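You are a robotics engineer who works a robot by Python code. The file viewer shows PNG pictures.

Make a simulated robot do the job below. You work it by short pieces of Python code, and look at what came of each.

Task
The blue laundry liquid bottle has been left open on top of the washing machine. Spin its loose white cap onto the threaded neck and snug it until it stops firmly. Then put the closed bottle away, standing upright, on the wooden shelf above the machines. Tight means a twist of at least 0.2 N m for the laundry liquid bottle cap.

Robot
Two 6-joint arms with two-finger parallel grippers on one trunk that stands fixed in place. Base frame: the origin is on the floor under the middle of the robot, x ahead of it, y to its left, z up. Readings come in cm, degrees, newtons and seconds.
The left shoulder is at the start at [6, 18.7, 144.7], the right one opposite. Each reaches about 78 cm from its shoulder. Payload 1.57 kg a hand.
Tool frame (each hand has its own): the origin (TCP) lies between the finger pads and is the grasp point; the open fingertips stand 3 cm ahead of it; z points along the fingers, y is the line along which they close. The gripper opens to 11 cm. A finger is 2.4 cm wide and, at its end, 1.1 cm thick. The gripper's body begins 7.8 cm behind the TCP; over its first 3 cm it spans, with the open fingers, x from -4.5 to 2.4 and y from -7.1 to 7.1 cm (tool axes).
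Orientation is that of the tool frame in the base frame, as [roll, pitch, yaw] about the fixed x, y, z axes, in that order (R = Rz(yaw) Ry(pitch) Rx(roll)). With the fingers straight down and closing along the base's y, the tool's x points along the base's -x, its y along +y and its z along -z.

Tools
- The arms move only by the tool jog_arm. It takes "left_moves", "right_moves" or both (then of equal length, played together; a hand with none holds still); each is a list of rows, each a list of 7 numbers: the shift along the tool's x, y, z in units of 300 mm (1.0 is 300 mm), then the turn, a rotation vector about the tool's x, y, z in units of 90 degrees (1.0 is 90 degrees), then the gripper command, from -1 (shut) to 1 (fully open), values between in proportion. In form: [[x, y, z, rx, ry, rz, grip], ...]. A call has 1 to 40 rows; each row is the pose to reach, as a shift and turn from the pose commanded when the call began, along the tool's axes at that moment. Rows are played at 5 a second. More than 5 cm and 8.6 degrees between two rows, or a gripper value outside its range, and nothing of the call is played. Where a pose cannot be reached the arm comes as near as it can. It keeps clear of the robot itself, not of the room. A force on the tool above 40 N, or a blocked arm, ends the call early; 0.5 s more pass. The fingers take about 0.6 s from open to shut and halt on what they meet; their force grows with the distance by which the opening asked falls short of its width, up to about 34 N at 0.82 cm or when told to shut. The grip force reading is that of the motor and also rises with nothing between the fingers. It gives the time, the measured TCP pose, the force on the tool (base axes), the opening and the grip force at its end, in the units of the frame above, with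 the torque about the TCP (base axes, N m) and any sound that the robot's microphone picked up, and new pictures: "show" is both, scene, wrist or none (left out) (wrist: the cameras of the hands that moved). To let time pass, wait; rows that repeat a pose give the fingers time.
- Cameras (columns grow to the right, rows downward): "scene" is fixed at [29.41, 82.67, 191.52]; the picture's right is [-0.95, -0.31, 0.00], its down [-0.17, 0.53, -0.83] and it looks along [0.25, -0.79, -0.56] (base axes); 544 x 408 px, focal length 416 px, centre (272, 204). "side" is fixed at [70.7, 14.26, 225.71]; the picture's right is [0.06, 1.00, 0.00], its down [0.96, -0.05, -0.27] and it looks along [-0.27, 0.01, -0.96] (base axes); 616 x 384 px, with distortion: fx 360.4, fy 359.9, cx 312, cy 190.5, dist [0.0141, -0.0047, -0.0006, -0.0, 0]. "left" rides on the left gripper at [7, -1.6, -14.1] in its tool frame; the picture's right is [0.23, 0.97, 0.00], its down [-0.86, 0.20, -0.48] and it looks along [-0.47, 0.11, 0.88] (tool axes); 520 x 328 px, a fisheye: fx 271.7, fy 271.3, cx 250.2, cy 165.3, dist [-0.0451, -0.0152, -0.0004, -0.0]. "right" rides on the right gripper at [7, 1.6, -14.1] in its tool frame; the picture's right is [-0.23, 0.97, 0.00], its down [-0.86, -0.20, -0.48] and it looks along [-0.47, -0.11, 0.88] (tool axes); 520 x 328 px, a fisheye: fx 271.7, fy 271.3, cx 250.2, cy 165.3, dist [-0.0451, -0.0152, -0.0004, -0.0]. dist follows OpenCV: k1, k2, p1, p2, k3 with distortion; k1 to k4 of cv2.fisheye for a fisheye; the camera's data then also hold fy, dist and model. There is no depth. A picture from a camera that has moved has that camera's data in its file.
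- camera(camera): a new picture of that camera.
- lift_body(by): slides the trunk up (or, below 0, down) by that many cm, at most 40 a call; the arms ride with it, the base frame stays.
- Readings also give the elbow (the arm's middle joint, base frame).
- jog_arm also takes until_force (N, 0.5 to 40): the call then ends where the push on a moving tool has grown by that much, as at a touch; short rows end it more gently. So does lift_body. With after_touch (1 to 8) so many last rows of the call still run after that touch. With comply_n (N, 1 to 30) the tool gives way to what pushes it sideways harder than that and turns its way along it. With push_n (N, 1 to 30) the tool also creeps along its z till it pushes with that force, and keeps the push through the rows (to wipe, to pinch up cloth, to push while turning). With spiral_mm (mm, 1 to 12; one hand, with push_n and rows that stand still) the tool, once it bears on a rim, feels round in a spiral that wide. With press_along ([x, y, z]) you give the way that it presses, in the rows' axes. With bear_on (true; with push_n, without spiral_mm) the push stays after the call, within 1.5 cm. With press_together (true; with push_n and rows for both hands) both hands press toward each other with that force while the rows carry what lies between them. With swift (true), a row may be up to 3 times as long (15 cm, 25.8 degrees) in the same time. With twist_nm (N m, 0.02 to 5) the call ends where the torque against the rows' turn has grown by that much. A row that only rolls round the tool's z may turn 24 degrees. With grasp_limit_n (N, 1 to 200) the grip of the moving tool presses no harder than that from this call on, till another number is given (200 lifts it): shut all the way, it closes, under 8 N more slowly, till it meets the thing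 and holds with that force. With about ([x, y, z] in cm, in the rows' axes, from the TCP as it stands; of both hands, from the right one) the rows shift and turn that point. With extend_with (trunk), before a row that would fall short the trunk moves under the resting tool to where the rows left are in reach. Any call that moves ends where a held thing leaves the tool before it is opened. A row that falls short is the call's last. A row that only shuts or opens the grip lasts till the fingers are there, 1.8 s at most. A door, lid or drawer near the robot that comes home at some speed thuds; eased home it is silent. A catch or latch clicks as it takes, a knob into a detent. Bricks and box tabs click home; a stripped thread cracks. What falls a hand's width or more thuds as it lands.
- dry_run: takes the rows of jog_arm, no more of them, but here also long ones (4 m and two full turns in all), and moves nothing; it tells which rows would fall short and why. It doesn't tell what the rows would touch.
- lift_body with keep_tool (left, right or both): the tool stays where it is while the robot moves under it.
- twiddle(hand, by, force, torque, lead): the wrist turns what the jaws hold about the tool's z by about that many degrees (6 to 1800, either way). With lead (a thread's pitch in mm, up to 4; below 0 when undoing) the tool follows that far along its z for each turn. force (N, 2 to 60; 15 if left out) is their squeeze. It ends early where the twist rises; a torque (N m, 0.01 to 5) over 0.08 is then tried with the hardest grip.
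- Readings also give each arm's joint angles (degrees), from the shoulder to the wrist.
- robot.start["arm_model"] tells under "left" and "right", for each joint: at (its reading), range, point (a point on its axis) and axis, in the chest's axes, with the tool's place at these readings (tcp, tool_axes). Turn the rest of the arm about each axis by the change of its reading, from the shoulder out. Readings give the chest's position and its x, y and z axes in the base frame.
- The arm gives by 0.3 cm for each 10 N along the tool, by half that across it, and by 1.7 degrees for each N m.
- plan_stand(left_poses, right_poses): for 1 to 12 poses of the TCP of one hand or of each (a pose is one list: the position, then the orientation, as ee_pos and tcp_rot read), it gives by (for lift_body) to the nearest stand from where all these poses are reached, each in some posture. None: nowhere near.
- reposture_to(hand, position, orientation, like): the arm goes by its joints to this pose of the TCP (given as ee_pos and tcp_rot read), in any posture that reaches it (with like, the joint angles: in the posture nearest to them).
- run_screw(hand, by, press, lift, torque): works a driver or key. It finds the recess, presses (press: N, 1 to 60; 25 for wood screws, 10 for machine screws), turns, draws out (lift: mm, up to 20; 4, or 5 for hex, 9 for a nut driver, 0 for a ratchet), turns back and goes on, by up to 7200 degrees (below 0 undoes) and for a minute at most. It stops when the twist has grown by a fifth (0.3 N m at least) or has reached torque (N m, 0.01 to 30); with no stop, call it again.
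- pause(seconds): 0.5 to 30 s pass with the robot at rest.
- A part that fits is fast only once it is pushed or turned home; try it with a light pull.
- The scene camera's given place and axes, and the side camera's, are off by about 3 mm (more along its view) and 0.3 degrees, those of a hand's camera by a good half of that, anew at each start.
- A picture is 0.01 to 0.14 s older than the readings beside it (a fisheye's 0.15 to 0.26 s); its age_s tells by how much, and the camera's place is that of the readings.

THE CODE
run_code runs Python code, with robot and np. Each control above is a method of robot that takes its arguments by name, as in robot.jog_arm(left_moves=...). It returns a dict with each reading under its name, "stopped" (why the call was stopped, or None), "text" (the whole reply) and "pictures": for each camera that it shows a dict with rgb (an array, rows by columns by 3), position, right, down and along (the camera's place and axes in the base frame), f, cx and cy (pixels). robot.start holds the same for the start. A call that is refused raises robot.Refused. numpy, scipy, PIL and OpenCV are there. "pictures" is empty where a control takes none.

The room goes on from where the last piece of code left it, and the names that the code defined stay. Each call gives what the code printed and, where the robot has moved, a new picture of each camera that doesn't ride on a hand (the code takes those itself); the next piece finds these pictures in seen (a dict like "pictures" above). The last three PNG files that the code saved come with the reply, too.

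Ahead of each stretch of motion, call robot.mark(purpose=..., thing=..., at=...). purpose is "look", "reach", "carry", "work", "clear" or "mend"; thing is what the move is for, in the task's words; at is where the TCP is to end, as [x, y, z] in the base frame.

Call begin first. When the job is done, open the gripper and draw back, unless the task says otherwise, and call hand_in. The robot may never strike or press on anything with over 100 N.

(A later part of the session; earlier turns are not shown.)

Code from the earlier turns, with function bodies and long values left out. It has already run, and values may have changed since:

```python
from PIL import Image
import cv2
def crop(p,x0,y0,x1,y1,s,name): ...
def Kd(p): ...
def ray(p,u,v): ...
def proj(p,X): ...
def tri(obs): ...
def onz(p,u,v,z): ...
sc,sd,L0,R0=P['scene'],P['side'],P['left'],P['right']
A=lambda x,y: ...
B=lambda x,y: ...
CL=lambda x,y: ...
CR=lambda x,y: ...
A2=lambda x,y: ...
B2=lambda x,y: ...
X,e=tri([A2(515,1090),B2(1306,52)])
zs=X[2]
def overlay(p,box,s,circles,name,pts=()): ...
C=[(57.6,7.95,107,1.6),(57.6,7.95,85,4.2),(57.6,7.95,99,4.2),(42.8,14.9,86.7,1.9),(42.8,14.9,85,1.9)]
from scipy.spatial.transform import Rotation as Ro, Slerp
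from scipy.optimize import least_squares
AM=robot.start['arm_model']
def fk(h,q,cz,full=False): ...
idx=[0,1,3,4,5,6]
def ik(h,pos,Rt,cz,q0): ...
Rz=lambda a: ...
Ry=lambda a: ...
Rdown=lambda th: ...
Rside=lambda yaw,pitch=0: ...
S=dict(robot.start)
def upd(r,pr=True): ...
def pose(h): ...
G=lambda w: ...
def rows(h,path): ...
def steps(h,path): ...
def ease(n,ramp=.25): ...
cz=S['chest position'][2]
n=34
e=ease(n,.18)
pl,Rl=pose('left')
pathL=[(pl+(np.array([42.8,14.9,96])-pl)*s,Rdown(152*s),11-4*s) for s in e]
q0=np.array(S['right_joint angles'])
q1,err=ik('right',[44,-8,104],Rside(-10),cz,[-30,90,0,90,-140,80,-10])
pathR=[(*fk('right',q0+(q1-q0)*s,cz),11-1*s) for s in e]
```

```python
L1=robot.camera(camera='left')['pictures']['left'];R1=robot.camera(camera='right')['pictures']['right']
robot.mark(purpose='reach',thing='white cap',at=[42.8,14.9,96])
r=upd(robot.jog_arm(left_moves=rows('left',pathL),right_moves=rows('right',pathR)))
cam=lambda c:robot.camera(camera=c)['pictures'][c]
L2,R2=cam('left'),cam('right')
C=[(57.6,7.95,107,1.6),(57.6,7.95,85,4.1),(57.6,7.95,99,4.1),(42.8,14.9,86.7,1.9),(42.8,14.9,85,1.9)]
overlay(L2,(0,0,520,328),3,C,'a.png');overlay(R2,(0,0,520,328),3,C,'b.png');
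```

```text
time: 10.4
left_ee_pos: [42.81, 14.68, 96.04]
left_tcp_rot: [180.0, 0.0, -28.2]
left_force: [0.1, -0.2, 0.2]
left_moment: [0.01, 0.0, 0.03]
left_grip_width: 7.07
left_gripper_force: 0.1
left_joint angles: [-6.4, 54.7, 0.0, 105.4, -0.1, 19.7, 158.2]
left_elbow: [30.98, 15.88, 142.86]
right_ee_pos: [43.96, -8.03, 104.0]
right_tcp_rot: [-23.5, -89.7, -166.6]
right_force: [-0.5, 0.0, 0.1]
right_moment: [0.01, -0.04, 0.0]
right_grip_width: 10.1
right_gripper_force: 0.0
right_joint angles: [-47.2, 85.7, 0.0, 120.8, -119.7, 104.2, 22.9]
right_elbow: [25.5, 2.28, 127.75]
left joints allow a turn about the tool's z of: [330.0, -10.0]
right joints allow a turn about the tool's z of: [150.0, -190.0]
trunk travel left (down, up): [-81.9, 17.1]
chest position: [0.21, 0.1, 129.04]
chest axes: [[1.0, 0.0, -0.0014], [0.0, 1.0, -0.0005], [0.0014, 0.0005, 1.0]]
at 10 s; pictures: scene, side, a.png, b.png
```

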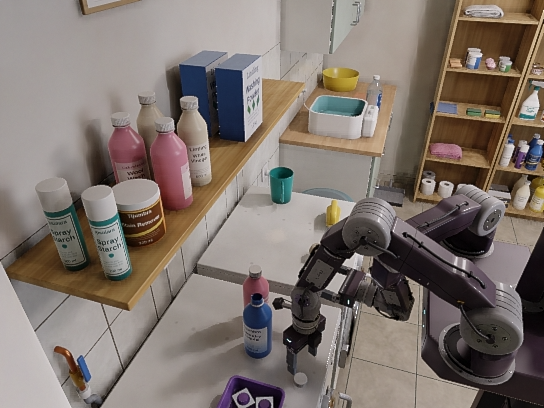

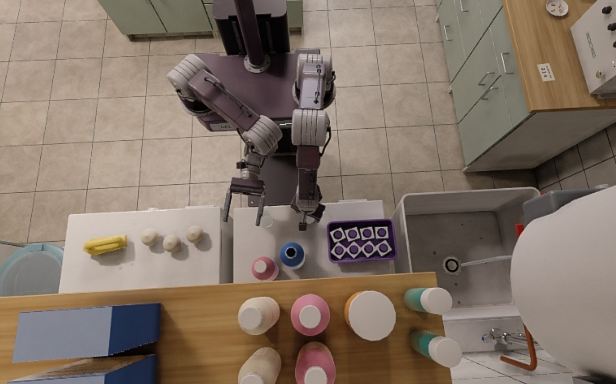

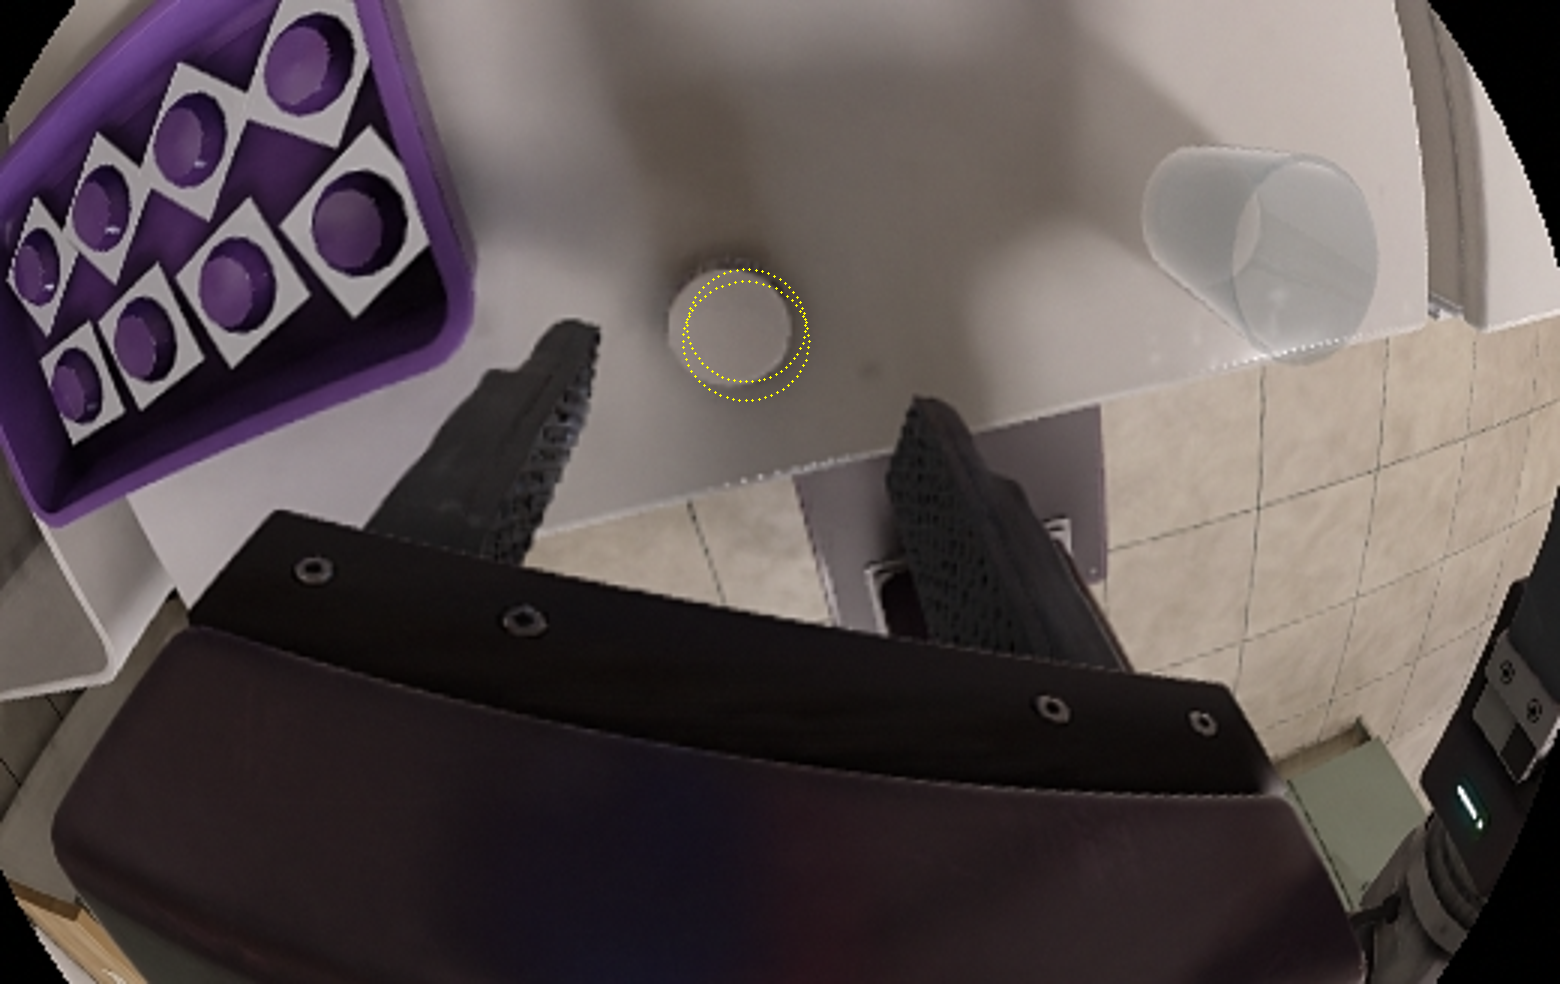

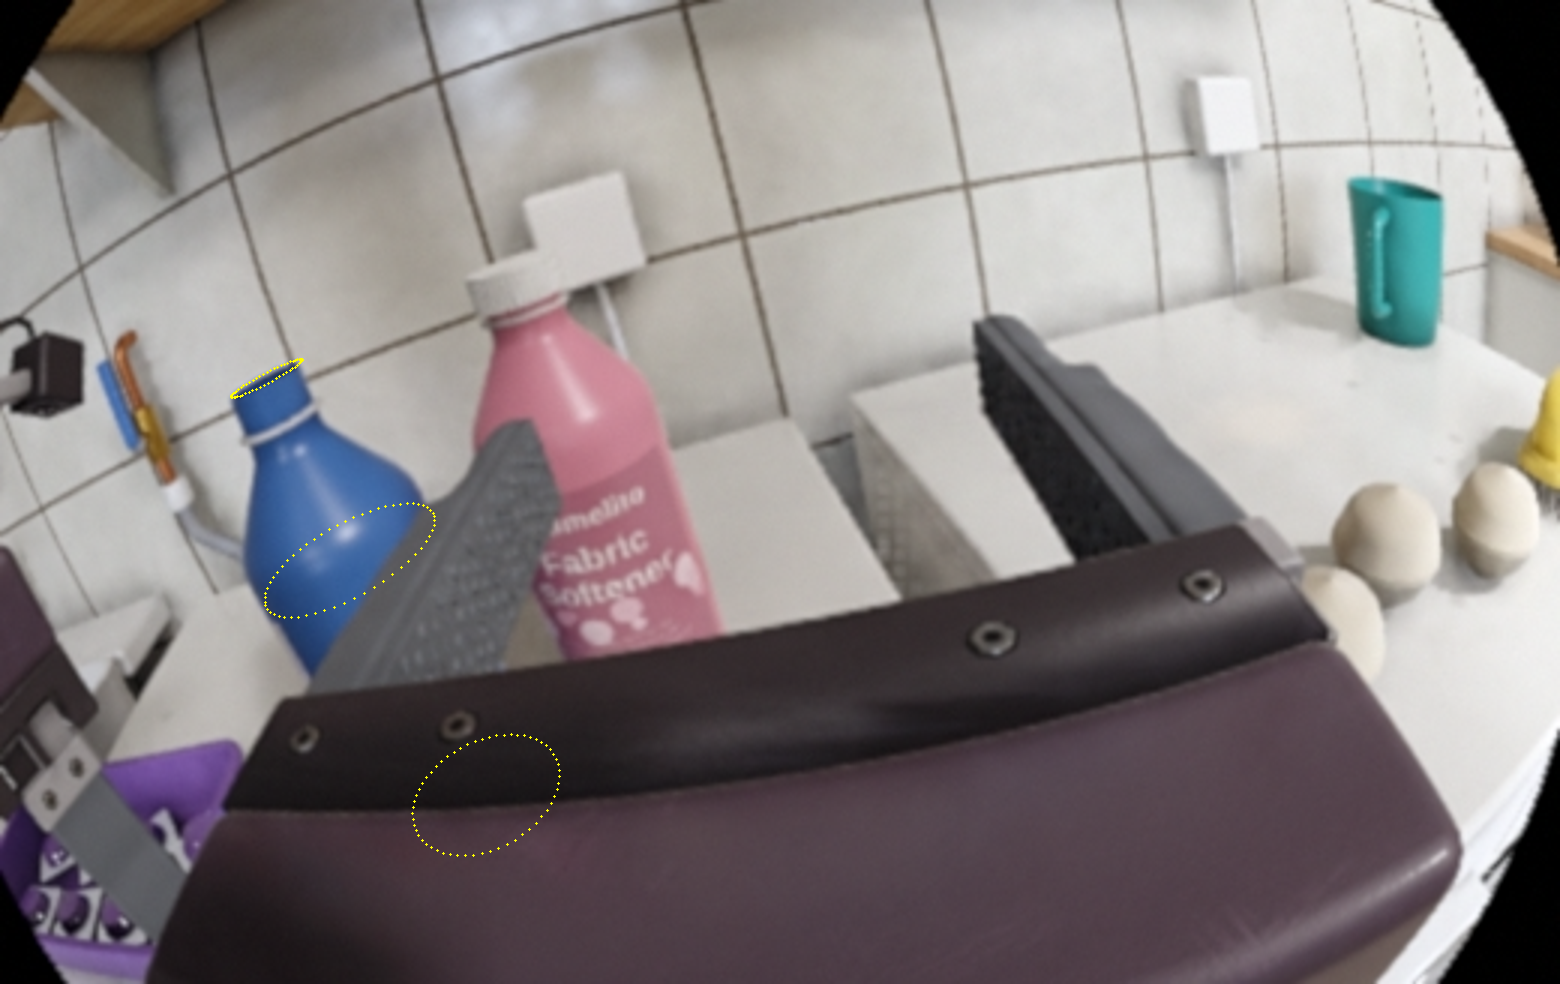

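```python
PL2=pose('left');PR2=pose('right')
def enh(p,g=.6,k=1.0):
    q=dict(p);q['rgb']=np.clip(255*k*(p['rgb']/255.)**g,0,255).astype(np.uint8);return q
def avg(c,n=4):
    ps=[cam(c) for _ in range(n)];q=dict(ps[-1]);q['rgb']=np.mean([p['rgb'] for p in ps],0).round().astype(np.uint8);return q
L2=avg('left')
p,R=PL2;w=S['left_grip_width']/2
pts=[p+R@np.array([x,y,z]) for x in(-1.2,0,1.2) for y in(-w,w) for z in(3,0)]
overlay(enh(L2),(160,70,360,220),7,[],'a.png',pts)
print(R.T@(L2['position']-p))
overlay(L1,(150,50,270,170),8,C,'b.png');
print(onz(L2,730/3-.5,326/3-.5,86.7))
```

```text
[  7.14692591  -1.65355679 -14.17      ]
[43.42 15.22 86.7 ]
at 10 s; pictures: a.png, b.png
```

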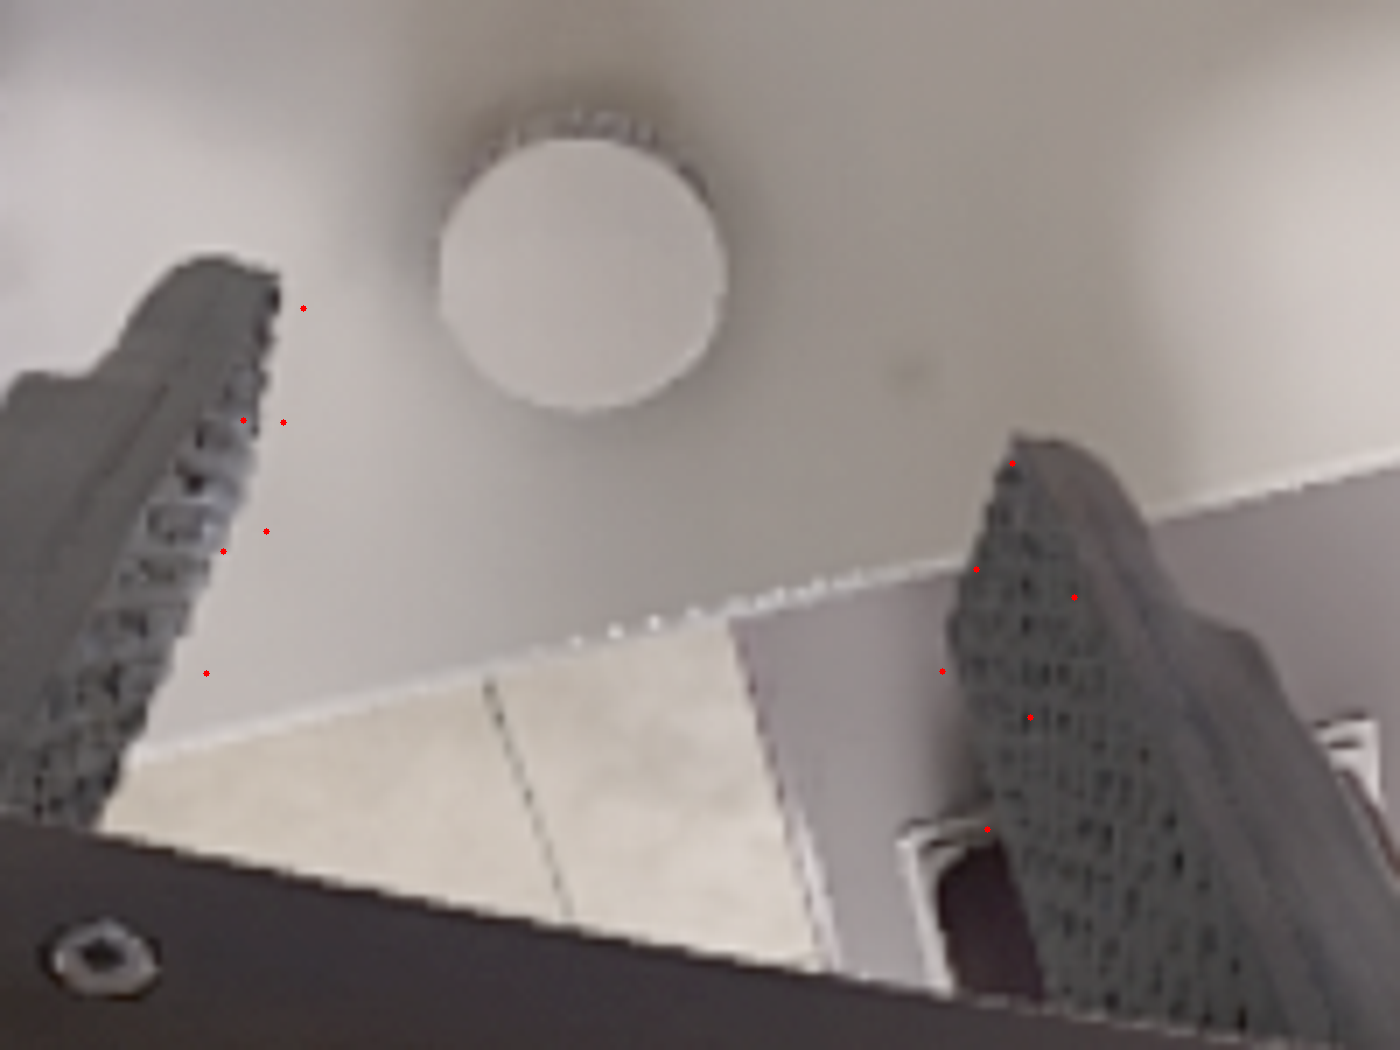

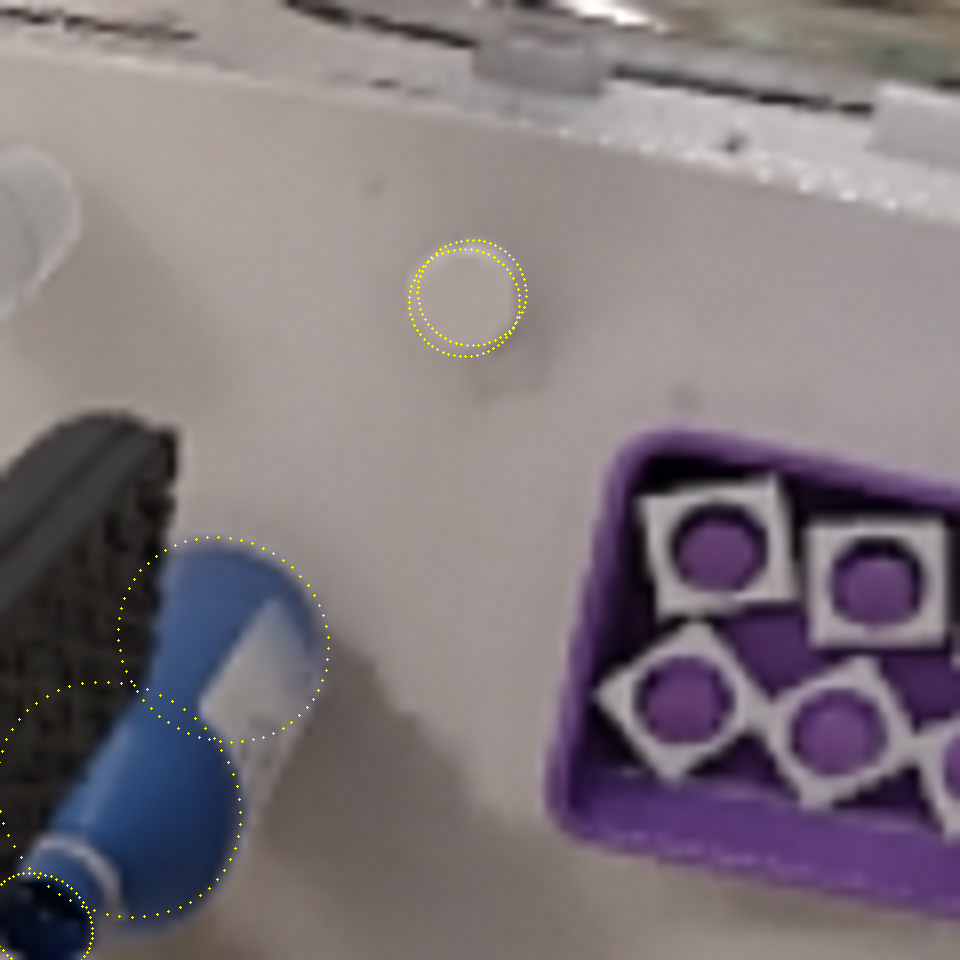

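```python
crop(enh(L2,.8),0,0,180,160,6,'a.png')
crop(sc,215,355,325,408,12,'b.png')
im1=Image.fromarray(sd['rgb']).crop((295,205,375,270)).resize((960,780),Image.BICUBIC);im1.save('c.png')
print(R1['position'],L1['position'],L2['position'],R2['position'])
print(proj(R1,[42.8,14.9,86.7]))
```

```text
[ 20.48  -4.45 160.66] [ 25.5   22.71 158.48] [ 49.89  12.76 110.21] [ 29.69  -6.96 110.93]
[[333.49874699  95.16392903]]
at 10 s; pictures: a.png, b.png, c.png
```

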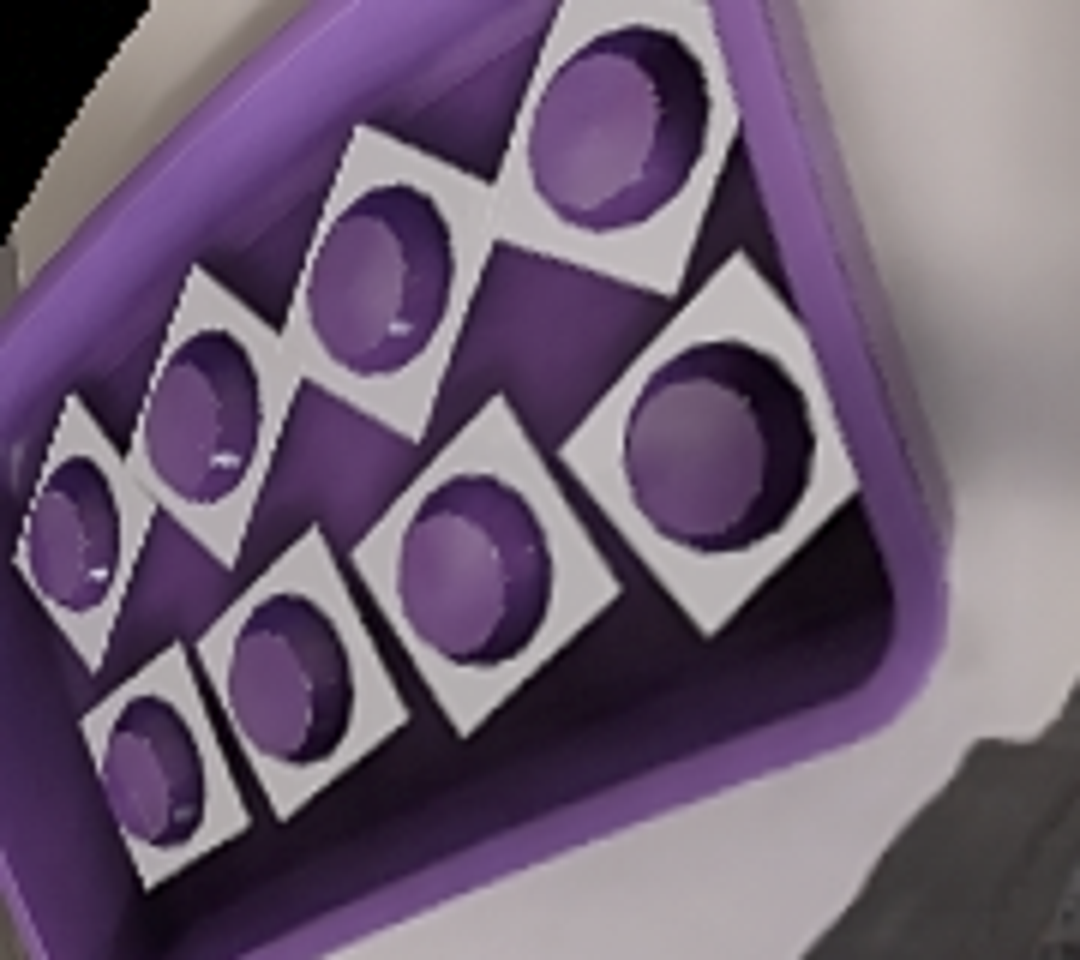

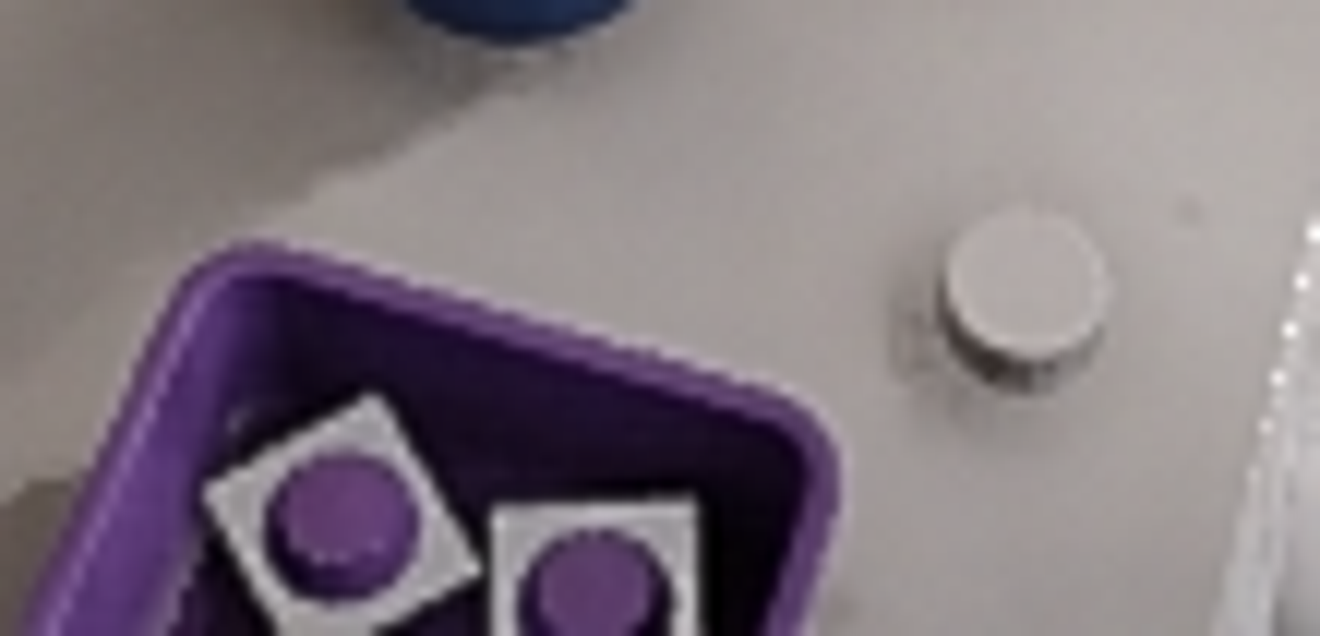

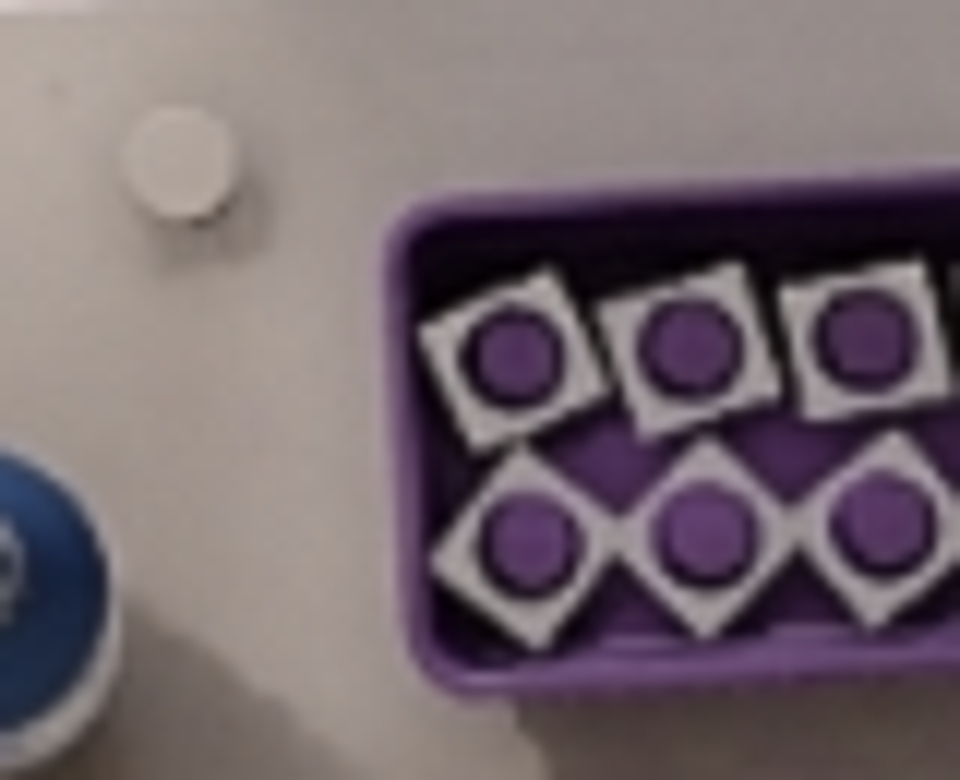

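```python
def px(p,g,x0,y0,s): return lambda x,y,sig=.4:(p,g,x0+x/s-.5,y0+y/s-.5,sig)
l2a=px(L2,'L',0,0,6);l2b=px(L2,'L',160,70,7);l1=px(L1,'L',150,50,8);l0=px(L0,'L',140,50,8)
s12=px(sc,'sc',215,355,12);d12=px(sd,'sd',295,205,12);s6=px(sc,'sc',210,250,6);d8=px(sd,'sd',230,190,8)
s4=px(sc,'sc',0,30,4);d3=px(sd,'sd',0,255,3);r2=px(R2,'R',0,0,3);r0=px(R0,'R',0,-328,2)
OB={'cap':[l2b(582,274),s12(1027,283),d12(179,162),l1(467,299,.7),l0(601,222,.7),r0(643,825,.7)],
'spot':[l2b(908,372,.6),s12(1188,211),d12(57,89),l1(374,186),l0(524,126)],
'p1':[l2a(742,252),s12(490,506),d12(474,455),l1(658,619),l0(764,485)],
'p2':[l2a(559,455),d12(612,398),l1(797,604),l0(879,477)],
'p3':[l2a(708,638),d12(553,265),l1(778,474),l0(866,369)],
'p4':[l2a(672,297),s12(484,570),d12(521,440),l1(697,620),l0(794,493)],
'p5':[l2a(502,393),d12(641,440),l1(809,646)],
'p6':[l2a(623,589),d12(598,302),l1(806,518)],
'p7':[l2a(464,740),d12(741,260),l1(946,520)],
'p8':[s12(372,393),d12(428,565),l1(596,693),l0(708,553)],
'p9':[s12(697,495),d12(416,327),l1(639,492),l0(747,379)],
'p10':[s12(200,490),d12(541,653),l1(672,783),l0(771,628)],
'neck':[s6(283,281),d8(488,497),l0(253,706,.6),r2(267,378,.6),r0(643,960,.7)],
'pink':[s6(274,115,.6),d8(243,613),r2(513,266,1.),r0(583,997,.7)],
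'sh':[s4(515,1090,.6),d3(1306,52,.6)],'bx1':[s4(980,447,.6),d3(482,146,.6)],'bx2':[s4(970,163,.6),d3(336,155,.6)],'vin':[s4(756,278,.6),d3(750,190,.6)]}
def corr(p,x):
    M=np.array([p['right'],p['down'],p['along']]).T
    M2=M@Ro.from_rotvec(np.radians(x[3:6])).as_matrix()
    q=dict(p);q['position']=np.array(p['position'])+M@x[:3];q['right'],q['down'],q['along']=M2.T;return q
gs=['sc','sd','L','R'];sig={'sc':[.3,.3,.5,.3,.3,.3],'sd':[.3,.3,.5,.3,.3,.3],'L':[.18,.18,.25,.18,.18,.18],'R':[.18,.18,.25,.18,.18,.18]}
def BA(OB,fixed=[]):
    names=list(OB);X0=np.concatenate([tri([(o[0],o[2],o[3]) for o in OB[k]])[0] for k in names])
    def f(x):
        cs={g:x[6*i:6*i+6] for i,g in enumerate(gs)};res=[cs[g]/sig[g] for g in gs]
        for j,k in enumerate(names):
            X=x[24+3*j:27+3*j]
            for p,g,u,v,s in OB[k]: res.append((proj(corr(p,cs[g]),X)[0]-[u,v])/s)
        for X,(p,g,u,v,s) in fixed: res.append((proj(corr(p,cs[g]),X)[0]-[u,v])/s)
        return np.concatenate(res)
    s=least_squares(f,np.r_[np.zeros(24),X0],loss='soft_l1');sdv=np.sqrt(np.diag(np.linalg.inv(s.jac.T@s.jac)))
    cs={g:s.x[6*i:6*i+6] for i,g in enumerate(gs)}
    print('rms',np.sqrt(np.mean(s.fun**2)))
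    for g in gs: print(g,cs[g].round(2))
    for j,k in enumerate(names): print(k,s.x[24+3*j:27+3*j].round(2),sdv[24+3*j:27+3*j].round(2))
    return cs
cs=BA(OB)
p,R=PL2
fx=[(p+R@np.array([1.2,-3.6,3]),l2b(280,273,1.5)),(p+R@np.array([1.2,3.6,3]),l2b(1015,433,1.5)),(p+R@np.array([-1.2,3.6,3]),l2b(947,640,2))]
cs=BA(OB,fx)
```

```text
rms 0.549551241642332
sc [-0.07  0.04 -0.21 -0.16  0.01  0.01]
sd [-0.02 -0.01  0.22 -0.15  0.13 -0.03]
L [ 0.26  0.04  0.04 -0.22  0.01 -0.03]
R [ 0.02  0.13 -0.01 -0.13  0.03 -0.  ]
cap [43.01 15.1  86.11] [0.09 0.08 0.25]
spot [39.99 11.13 84.62] [0.09 0.08 0.25]
p1 [53.02 24.07 86.04] [0.1  0.09 0.23]
p2 [51.29 28.68 86.1 ] [0.11 0.12 0.26]
p3 [47.09 27.12 85.99] [0.09 0.12 0.27]
p4 [52.83 25.49 86.14] [0.1  0.11 0.25]
p5 [52.84 29.47 86.03] [0.1  0.13 0.26]
p6 [48.51 28.4  86.02] [0.1  0.12 0.27]
p7 [47.28 33.12 86.16] [0.1  0.13 0.24]
p8 [56.48 22.4  86.13] [0.13 0.11 0.3 ]
p9 [48.7  22.44 86.02] [0.12 0.1  0.32]
p10 [59.36 25.78 86.1 ] [0.14 0.12 0.32]
neck [ 57.88   8.13 106.74] [0.12 0.11 0.15]
pink [ 61.95  -1.86 106.83] [0.16 0.11 0.17]
sh [ 67.78  43.67 138.07] [0.19 0.18 0.26]
bx1 [ 71.32 -20.66 138.17] [0.23 0.29 0.36]
bx2 [ 71.2  -20.81 158.87] [0.23 0.31 0.34]
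vin [ 74.53   3.29 158.96] [0.2  0.2  0.29]
rms 0.5835765440532759
sc [-0.06  0.05 -0.17 -0.16  0.03 -0.01]
sd [-0.05 -0.01  0.23 -0.11  0.15 -0.05]
L [ 0.12  0.24  0.03 -0.08  0.13  0.05]
R [-0.01  0.13 -0.1  -0.11  0.06  0.01]
cap [42.94 15.19 86.3 ] [0.07 0.06 0.23]
spot [39.93 11.22 84.8 ] [0.08 0.07 0.23]
p1 [52.92 24.13 86.22] [0.08 0.09 0.21]
p2 [51.2  28.72 86.26] [0.09 0.12 0.24]
p3 [47.01 27.16 86.16] [0.08 0.13 0.26]
p4 [52.73 25.54 86.32] [0.08 0.11 0.24]
p5 [52.74 29.5  86.21] [0.09 0.12 0.24]
p6 [48.43 28.42 86.2 ] [0.08 0.12 0.25]
p7 [47.21 33.14 86.31] [0.08 0.13 0.22]
p8 [56.4  22.45 86.27] [0.11 0.11 0.29]
p9 [48.63 22.49 86.17] [0.11 0.1  0.3 ]
p10 [59.28 25.83 86.25] [0.12 0.11 0.3 ]
neck [ 57.82   8.15 106.79] [0.11 0.11 0.15]
pink [ 61.88  -1.83 106.88] [0.15 0.11 0.17]
sh [ 67.72  43.68 138.11] [0.18 0.19 0.26]
bx1 [ 71.26 -20.62 138.19] [0.23 0.29 0.36]
bx2 [ 71.15 -20.79 158.86] [0.23 0.31 0.34]
vin [ 74.49   3.31 158.95] [0.2  0.2  0.29]
at 10 s; pictures: none, as the robot has not moved
```

```python
def line(h,p1,R1_,w1,n,w0=None,ramp=.3):
    p0,R0_=pose(h);w0=S[h+'_grip_width'] if w0 is None else w0
    rv=Ro.from_matrix(R0_.T@R1_).as_rotvec()
    return [(p0+(np.array(p1)-p0)*s,R0_@Ro.from_rotvec(rv*s).as_matrix(),w0+(w1-w0)*s) for s in ease(n,ramp)]
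robot.mark(purpose='reach',thing='white cap',at=[43.0,15.15,88.2])
r=upd(robot.jog_arm(left_moves=rows('left',line('left',[43.0,15.05,88.2],Rdown(152),5.0,10)),until_force=4))
L3=avg('left');PL3=pose('left')
p,R=PL3;w=S['left_grip_width']/2
print(R.T@(L3['position']-p))
pts=[p+R@np.array([x,y,z]) for x in(-1.2,0,1.2) for y in(-w,w) for z in(3,1.8)]
overlay(enh(corr(L3,cs['L'])),(160,60,360,210),7,[(43,15.15,86.4,1.87),(43,15.15,84.9,1.87)],'a.png',pts);
```

```text
time: 14.0
left_ee_pos: [43.12, 15.06, 88.25]
left_tcp_rot: [179.8, 0.2, -28.0]
left_force: [-0.2, -0.2, 0.1]
left_moment: [0.0, 0.04, 0.03]
left_grip_width: 5.0
left_gripper_force: 0.1
left_joint angles: [-5.6, 69.1, 0.0, 97.0, 0.2, 14.0, 157.4]
left_elbow: [33.87, 16.14, 136.43]
right_ee_pos: [44.07, -7.89, 104.1]
right_tcp_rot: [-19.1, -89.8, -171.0]
right_force: [1.0, 0.0, -0.4]
right_moment: [0.0, 0.01, 0.01]
right_grip_width: 10.1
right_gripper_force: 0.1
right_joint angles: [-47.4, 85.7, 0.0, 120.9, -119.5, 104.2, 23.0]
right_elbow: [25.63, 2.49, 127.92]
left joints allow a turn about the tool's z of: [330.0, -10.0]
trunk travel left (down, up): [-81.9, 17.1]
chest position: [0.23, 0.12, 129.04]
chest axes: [[1.0, 0.0, -0.0015], [0.0, 1.0, -0.0006], [0.0015, 0.0006, 1.0]]
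[  6.87348274  -1.64957762 -14.12992317]
at 14 s; pictures: scene, side, a.png
```

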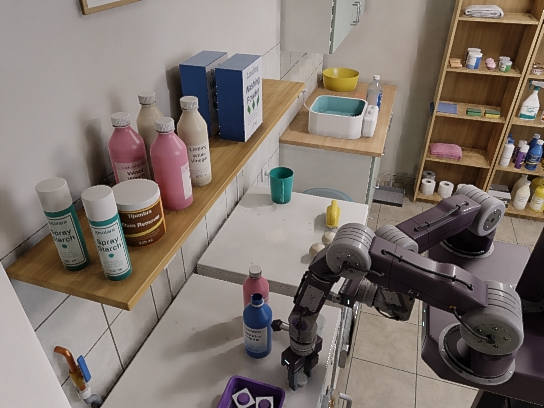

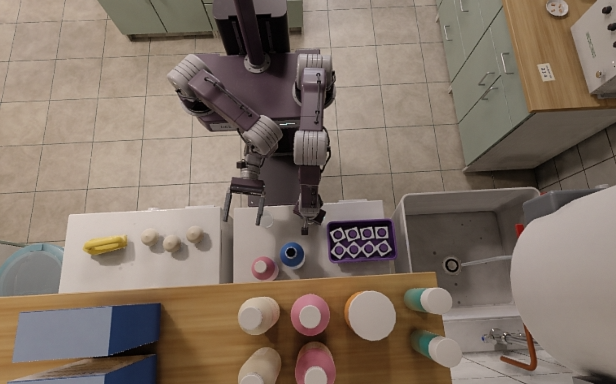

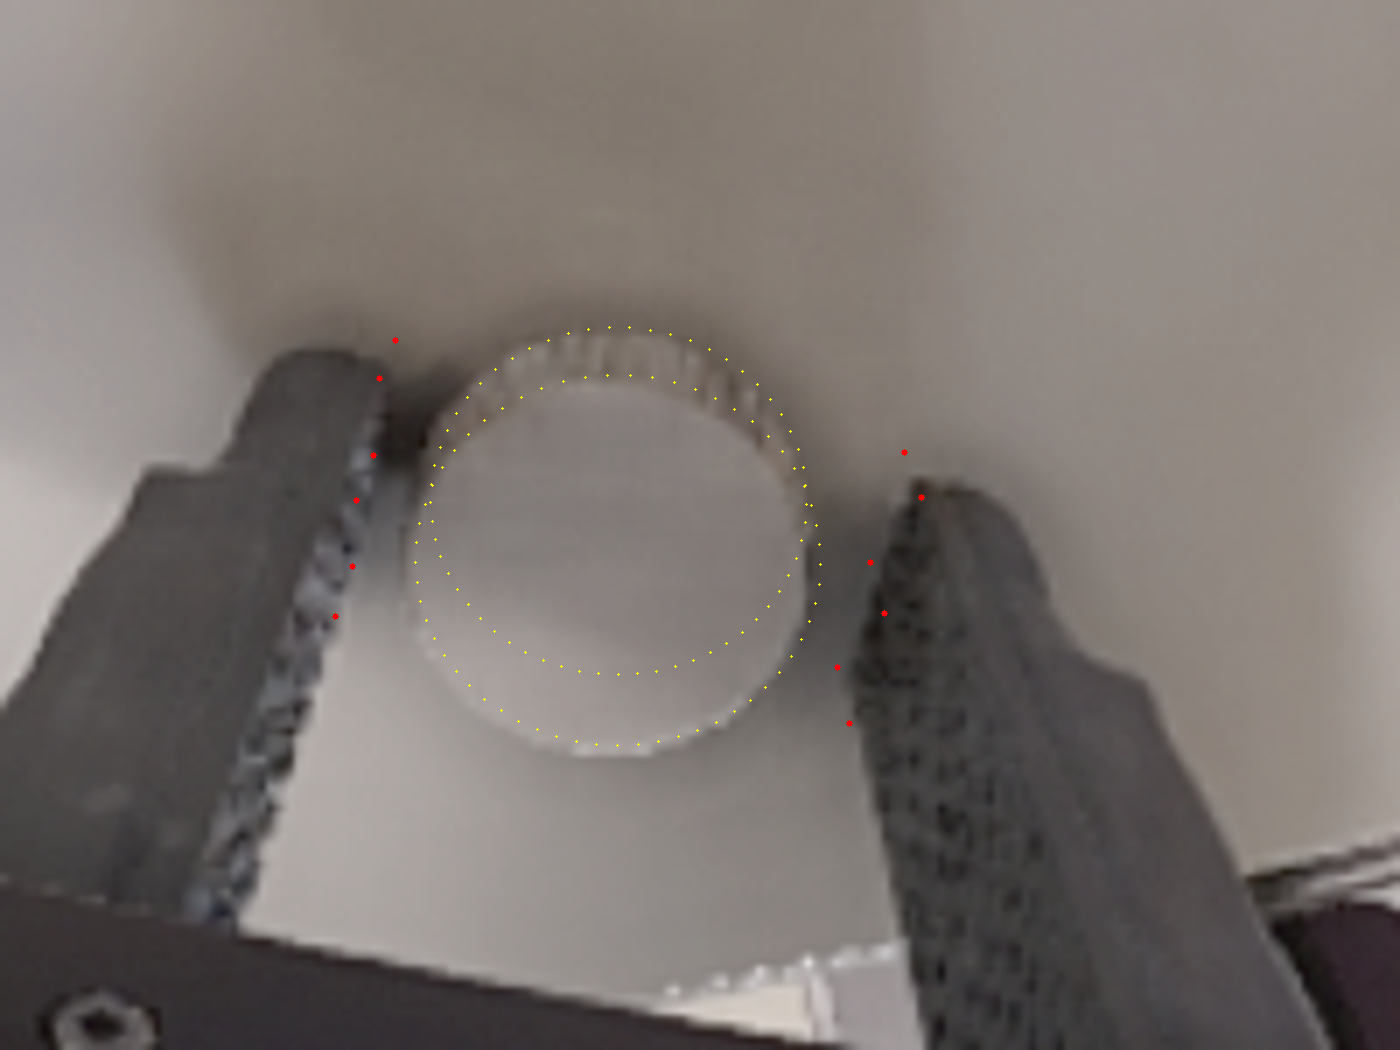

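```python
r=upd(robot.jog_arm(left_moves=[[0,0,0,0,0,0,-1]],grasp_limit_n=25))
L4=avg('left');PL4=pose('left')
overlay(enh(corr(L4,cs['L'])),(160,60,360,210),7,[],'a.png');
from scipy.interpolate import BSpline
def curve(ctrl,n,ramp=.25):
    ctrl=np.array(ctrl,float);k=min(2,len(ctrl)-1)
    t=np.r_[[0]*k,np.linspace(0,1,len(ctrl)-k+1),[1]*k];c=BSpline(t,ctrl,k)(np.linspace(0,1,600))
    s=np.r_[0,np.cumsum(np.linalg.norm(np.diff(c,axis=0),axis=1))];s/=s[-1]
    e=ease(n,ramp);return np.stack([np.interp(e,s,c[:,i]) for i in range(3)],1),e
B0=np.array([57.82,8.15,97.5]);fw=Rside(-10)[:,2]
pl,_=pose('left');pr,_=pose('right')
cL,e=curve([pl,pl+[0,0,15],[44.5,14.5,115.5],[52.5,10.5,114.5]],16)
pathL=[(p,Rdown(152),0) for p in cL];pathL+= [pathL[-1]]*10
pre=B0-9*fw
cR,e=curve([pr,[44,3,100],B0-12*fw,pre],16)
pathR=[(pr,pose('right')[1],10)]*10+[(p,Rside(-10),10) for p in cR]
for a,b in zip(pathL,pathR): print(a[0].round(1),b[0].round(1))
print(steps('left',pathL),steps('right',pathR))
print(robot.dry_run(left_moves=rows('left',pathL+[pathL[-1],([57.8,8.15,112],Rdown(150),0),([57.8,8.15,108.5],Rdown(150),0)]),right_moves=rows('right',pathR+[(B0,Rside(-10),10)]*3))['text'])
```

```text
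time: 15.3
left_ee_pos: [43.13, 15.03, 88.26]
left_tcp_rot: [179.8, 0.1, -28.0]
left_force: [0.4, 0.8, 1.3]
left_mean force: [-0.03, 0.08, 0.46]
left_moment: [-0.01, 0.0, -0.01]
left_grip_width: 3.66
left_gripper_force: 20.4
left_joint angles: [-5.6, 69.1, 0.0, 97.0, 0.3, 14.0, 157.3]
left_elbow: [33.87, 16.14, 136.43]
right_ee_pos: [44.06, -7.9, 104.11]
right_tcp_rot: [-20.0, -89.9, -170.2]
right_force: [-0.4, 0.5, -0.5]
right_mean force: [-0.03, 0.05, 0.09]
right_moment: [-0.01, -0.02, -0.01]
right_grip_width: 10.1
right_gripper_force: 0.1
right_joint angles: [-47.4, 85.7, 0.0, 120.9, -119.5, 104.2, 23.0]
right_elbow: [25.63, 2.49, 127.92]
left joints allow a turn about the tool's z of: [330.0, -10.0]
trunk travel left (down, up): [-81.9, 17.1]
chest position: [0.2, 0.1, 129.04]
chest axes: [[1.0, 0.0, -0.0013], [0.0, 1.0, -0.0005], [0.0013, 0.0005, 1.0]]
[43.1 15.  88.6] [ 44.1  -7.9 104.1]
[43.1 15.  89.7] [ 44.1  -7.9 104.1]
[43.1 15.  91.4] [ 44.1  -7.9 104.1]
[43.2 15.  93.9] [ 44.1  -7.9 104.1]
[43.2 15.  96.6] [ 44.1  -7.9 104.1]
[43.3 15.  99.4] [ 44.1  -7.9 104.1]
[ 43.3  14.9 102.2] [ 44.1  -7.9 104.1]
[ 43.5  14.9 105. ] [ 44.1  -7.9 104.1]
[ 43.7  14.8 107.8] [ 44.1  -7.9 104.1]
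[ 44.   14.7 110.6] [ 44.1  -7.9 104.1]
[ 45.3  14.1 112.9] [ 44.1  -7.7 104. ]
[ 47.5  13.  114.2] [ 44.1  -7.1 103.8]
[ 49.7  11.9 114.6] [ 44.1  -6.  103.4]
[ 51.3  11.1 114.6] [ 44.1  -4.6 102.9]
[ 52.2  10.7 114.5] [ 44.1  -2.9 102.2]
[ 52.5  10.5 114.5] [ 44.1  -1.2 101.6]
[ 52.5  10.5 114.5] [ 44.2   0.4 101. ]
[ 52.5  10.5 114.5] [ 44.3   2.1 100.4]
[ 52.5  10.5 114.5] [44.5  3.7 99.8]
[ 52.5  10.5 114.5] [44.7  5.4 99.2]
[ 52.5  10.5 114.5] [45.1  7.  98.6]
[ 52.5  10.5 114.5] [45.9  8.6 98.1]
[ 52.5  10.5 114.5] [47.   9.5 97.7]
[ 52.5  10.5 114.5] [48.1  9.8 97.5]
[ 52.5  10.5 114.5] [48.7  9.7 97.5]
[ 52.5  10.5 114.5] [49.   9.7 97.5]
(np.float64(2.8), np.float64(0.22)) (np.float64(1.78), np.float64(0.22))
right hand would fall short: row 22, 23, 24, 25, 26, 27, 28, 29 (row 22: the arm would meet the robot's body; short by 1.6 cm and 0.0 degrees; the last pose is in reach with the trunk moved by -50.0 cm; with extend_with the robot looks for a place from which the rows are in reach)
at 15 s; pictures: scene, side, a.png
```

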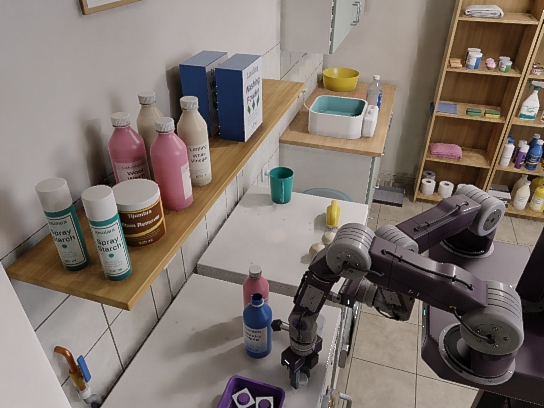

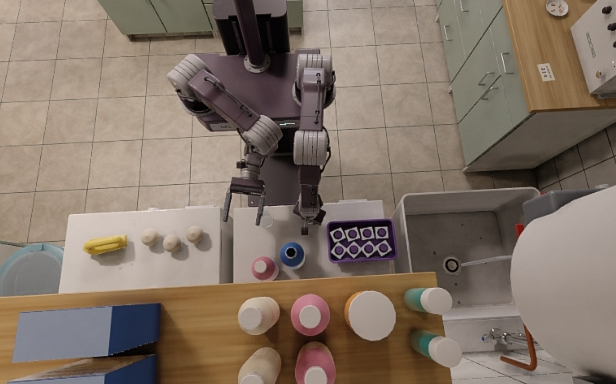

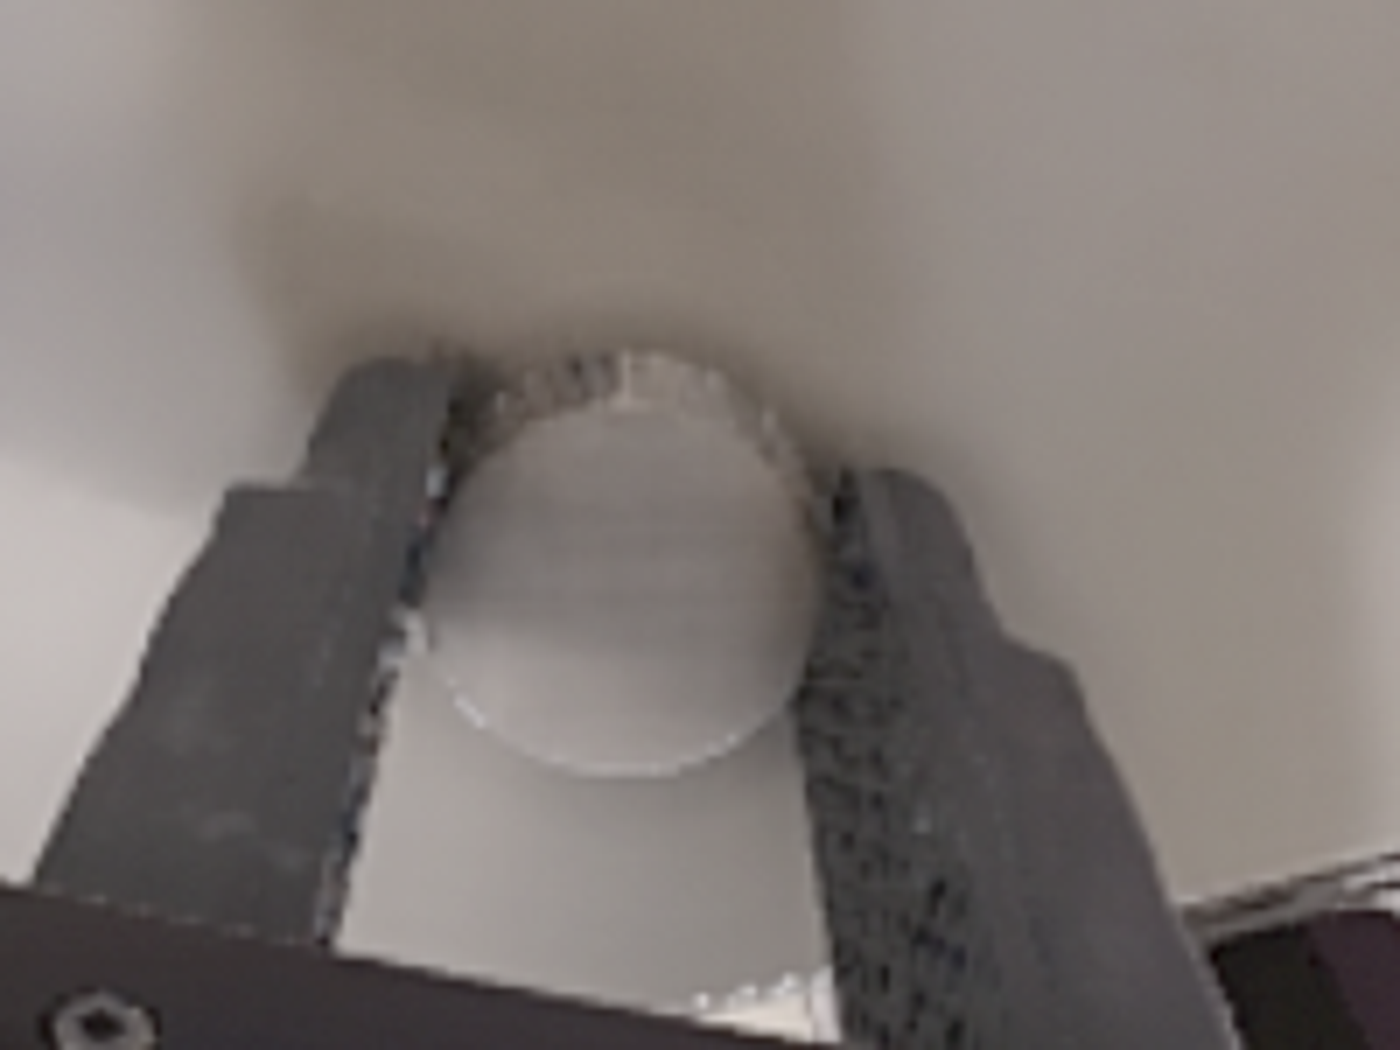

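```python
qs=[-48,90,0,70,-120,80,-10]
for i in [18,19,20,21,22,25]: print(i+1,ik('right',pathR[i][0],pathR[i][1],cz,qs))
upL=[(pl+[0,0,22],Rdown(152),0),(np.array([52.5,10.5,114.5]),Rdown(152),0)]
def test(yaw,z,pitch=0,c=(57.82,8.15)):
    R=Rside(yaw,pitch);f=Rside(yaw)[:,2];b=np.array([*c,z])
    pR=[(pr,pose('right')[1],10)]*2+[(b-d*f,R,10) for d in (9,6,3,.3,.3)]
    pL=upL+[upL[-1]]*4+[([*c,108.3],Rdown(150),0)]
    t=robot.dry_run(left_moves=rows('left',pL),right_moves=rows('right',pR))['text']
    print(yaw,z,pitch,ik('right',b-9*f,R,cz,qs)[0],ik('right',b,R,cz,qs)[0],t[:170])
for yaw,z,pi_ in [(-10,97.5,0),(0,97.5,0),(10,97.5,0),(22,97.5,0),(-10,97.5,10),(-10,97.5,20),(-10,97.5,30),(-10,95,30),(0,97.5,20)]: test(yaw,z,pi_)
```

```text
19 (array([ -61.4,   91.6,    0. ,   91.7, -108.6,   91. ,    3.1]), 0.0)
20 (array([ -62.4,   93.2,    0. ,   86.3, -107.6,   89.8,   -0.6]), 0.0)
21 (array([ -63.1,   95. ,    0. ,   80.3, -106.8,   88.6,   -4.5]), 0.0)
22 (array([ -63.2,   97.1,    0. ,   73.7, -106.6,   87.3,   -8.8]), 0.0)
23 (array([ -62.2,   99.1,    0. ,   67.9, -107.3,   86. ,  -12.5]), 0.0)
26 (array([ -59.8,  100.6,    0. ,   63.1, -109.5,   84.4,  -15.4]), 0.0)
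-10 97.5 0 [ -59.8  100.6    0.    63.1 -109.5   84.4  -15.4] [ -48.1  107.     0.    43.3 -118.4   74.8  -25.9] right hand would fall short: row 3, 4 (row 3: the arm would meet the robot's body; short by 2.8 cm and 0.0 degrees; the last pose is in reach with the trunk moved by -50.
0 97.5 0 [ -55.4   97.     0.    80.1 -124.6   88.3   -2.4] [ -44.3  101.3    0.    60.4 -134.2   77.   -13. ] every row is in reach
10 97.5 0 [ -47.9   96.1    0.    90.8 -141.9   95.4    4.2] [ -39.    98.9    0.    69.9 -150.5   80.2   -5.5] every row is in reach
22 97.5 0 [ -36.4   96.3    0.    97.  -164.   102.9    3.6] [ -34.7   97.9    0.    74.4 -164.    82.5   -2.1] right hand would fall short: row 3, 4, 5, 6, 7 (row 3: joint 4 at its end (1 is at the shoulder); short by 0.7 cm and 2.0 degrees; the last pose is in reach with the trun
-10 97.5 10 [ -59.2   91.2    0.    74.7 -107.8   75.3  -13.7] [ -47.7   95.9    0.    58.6 -115.7   67.4  -23.2] every row is in reach
-10 97.5 20 [ -57.7   83.1    0.    82.4 -106.6   65.1  -14.8] [ -46.4   87.6    0.    66.9 -112.4   57.8  -25.1] every row is in reach
-10 97.5 30 [ -55.3   76.2    0.    87.  -104.4   54.3  -18.8] [ -44.5   81.3    0.    70.7 -106.5   47.3  -31.5] every row is in reach
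-10 95 30 [ -55.3   81.1    0.    82.7 -104.8   54.4  -18.2] [ -44.5   86.3    0.    65.6 -106.4   47.3  -31.5] every row is in reach
0 97.5 20 [ -53.3   80.3    0.    96.6 -125.7   68.1   -2.7] [ -42.8   84.2    0.    78.4 -131.    57.8  -13.9] every row is in reach
at 15 s; pictures: scene, side
```

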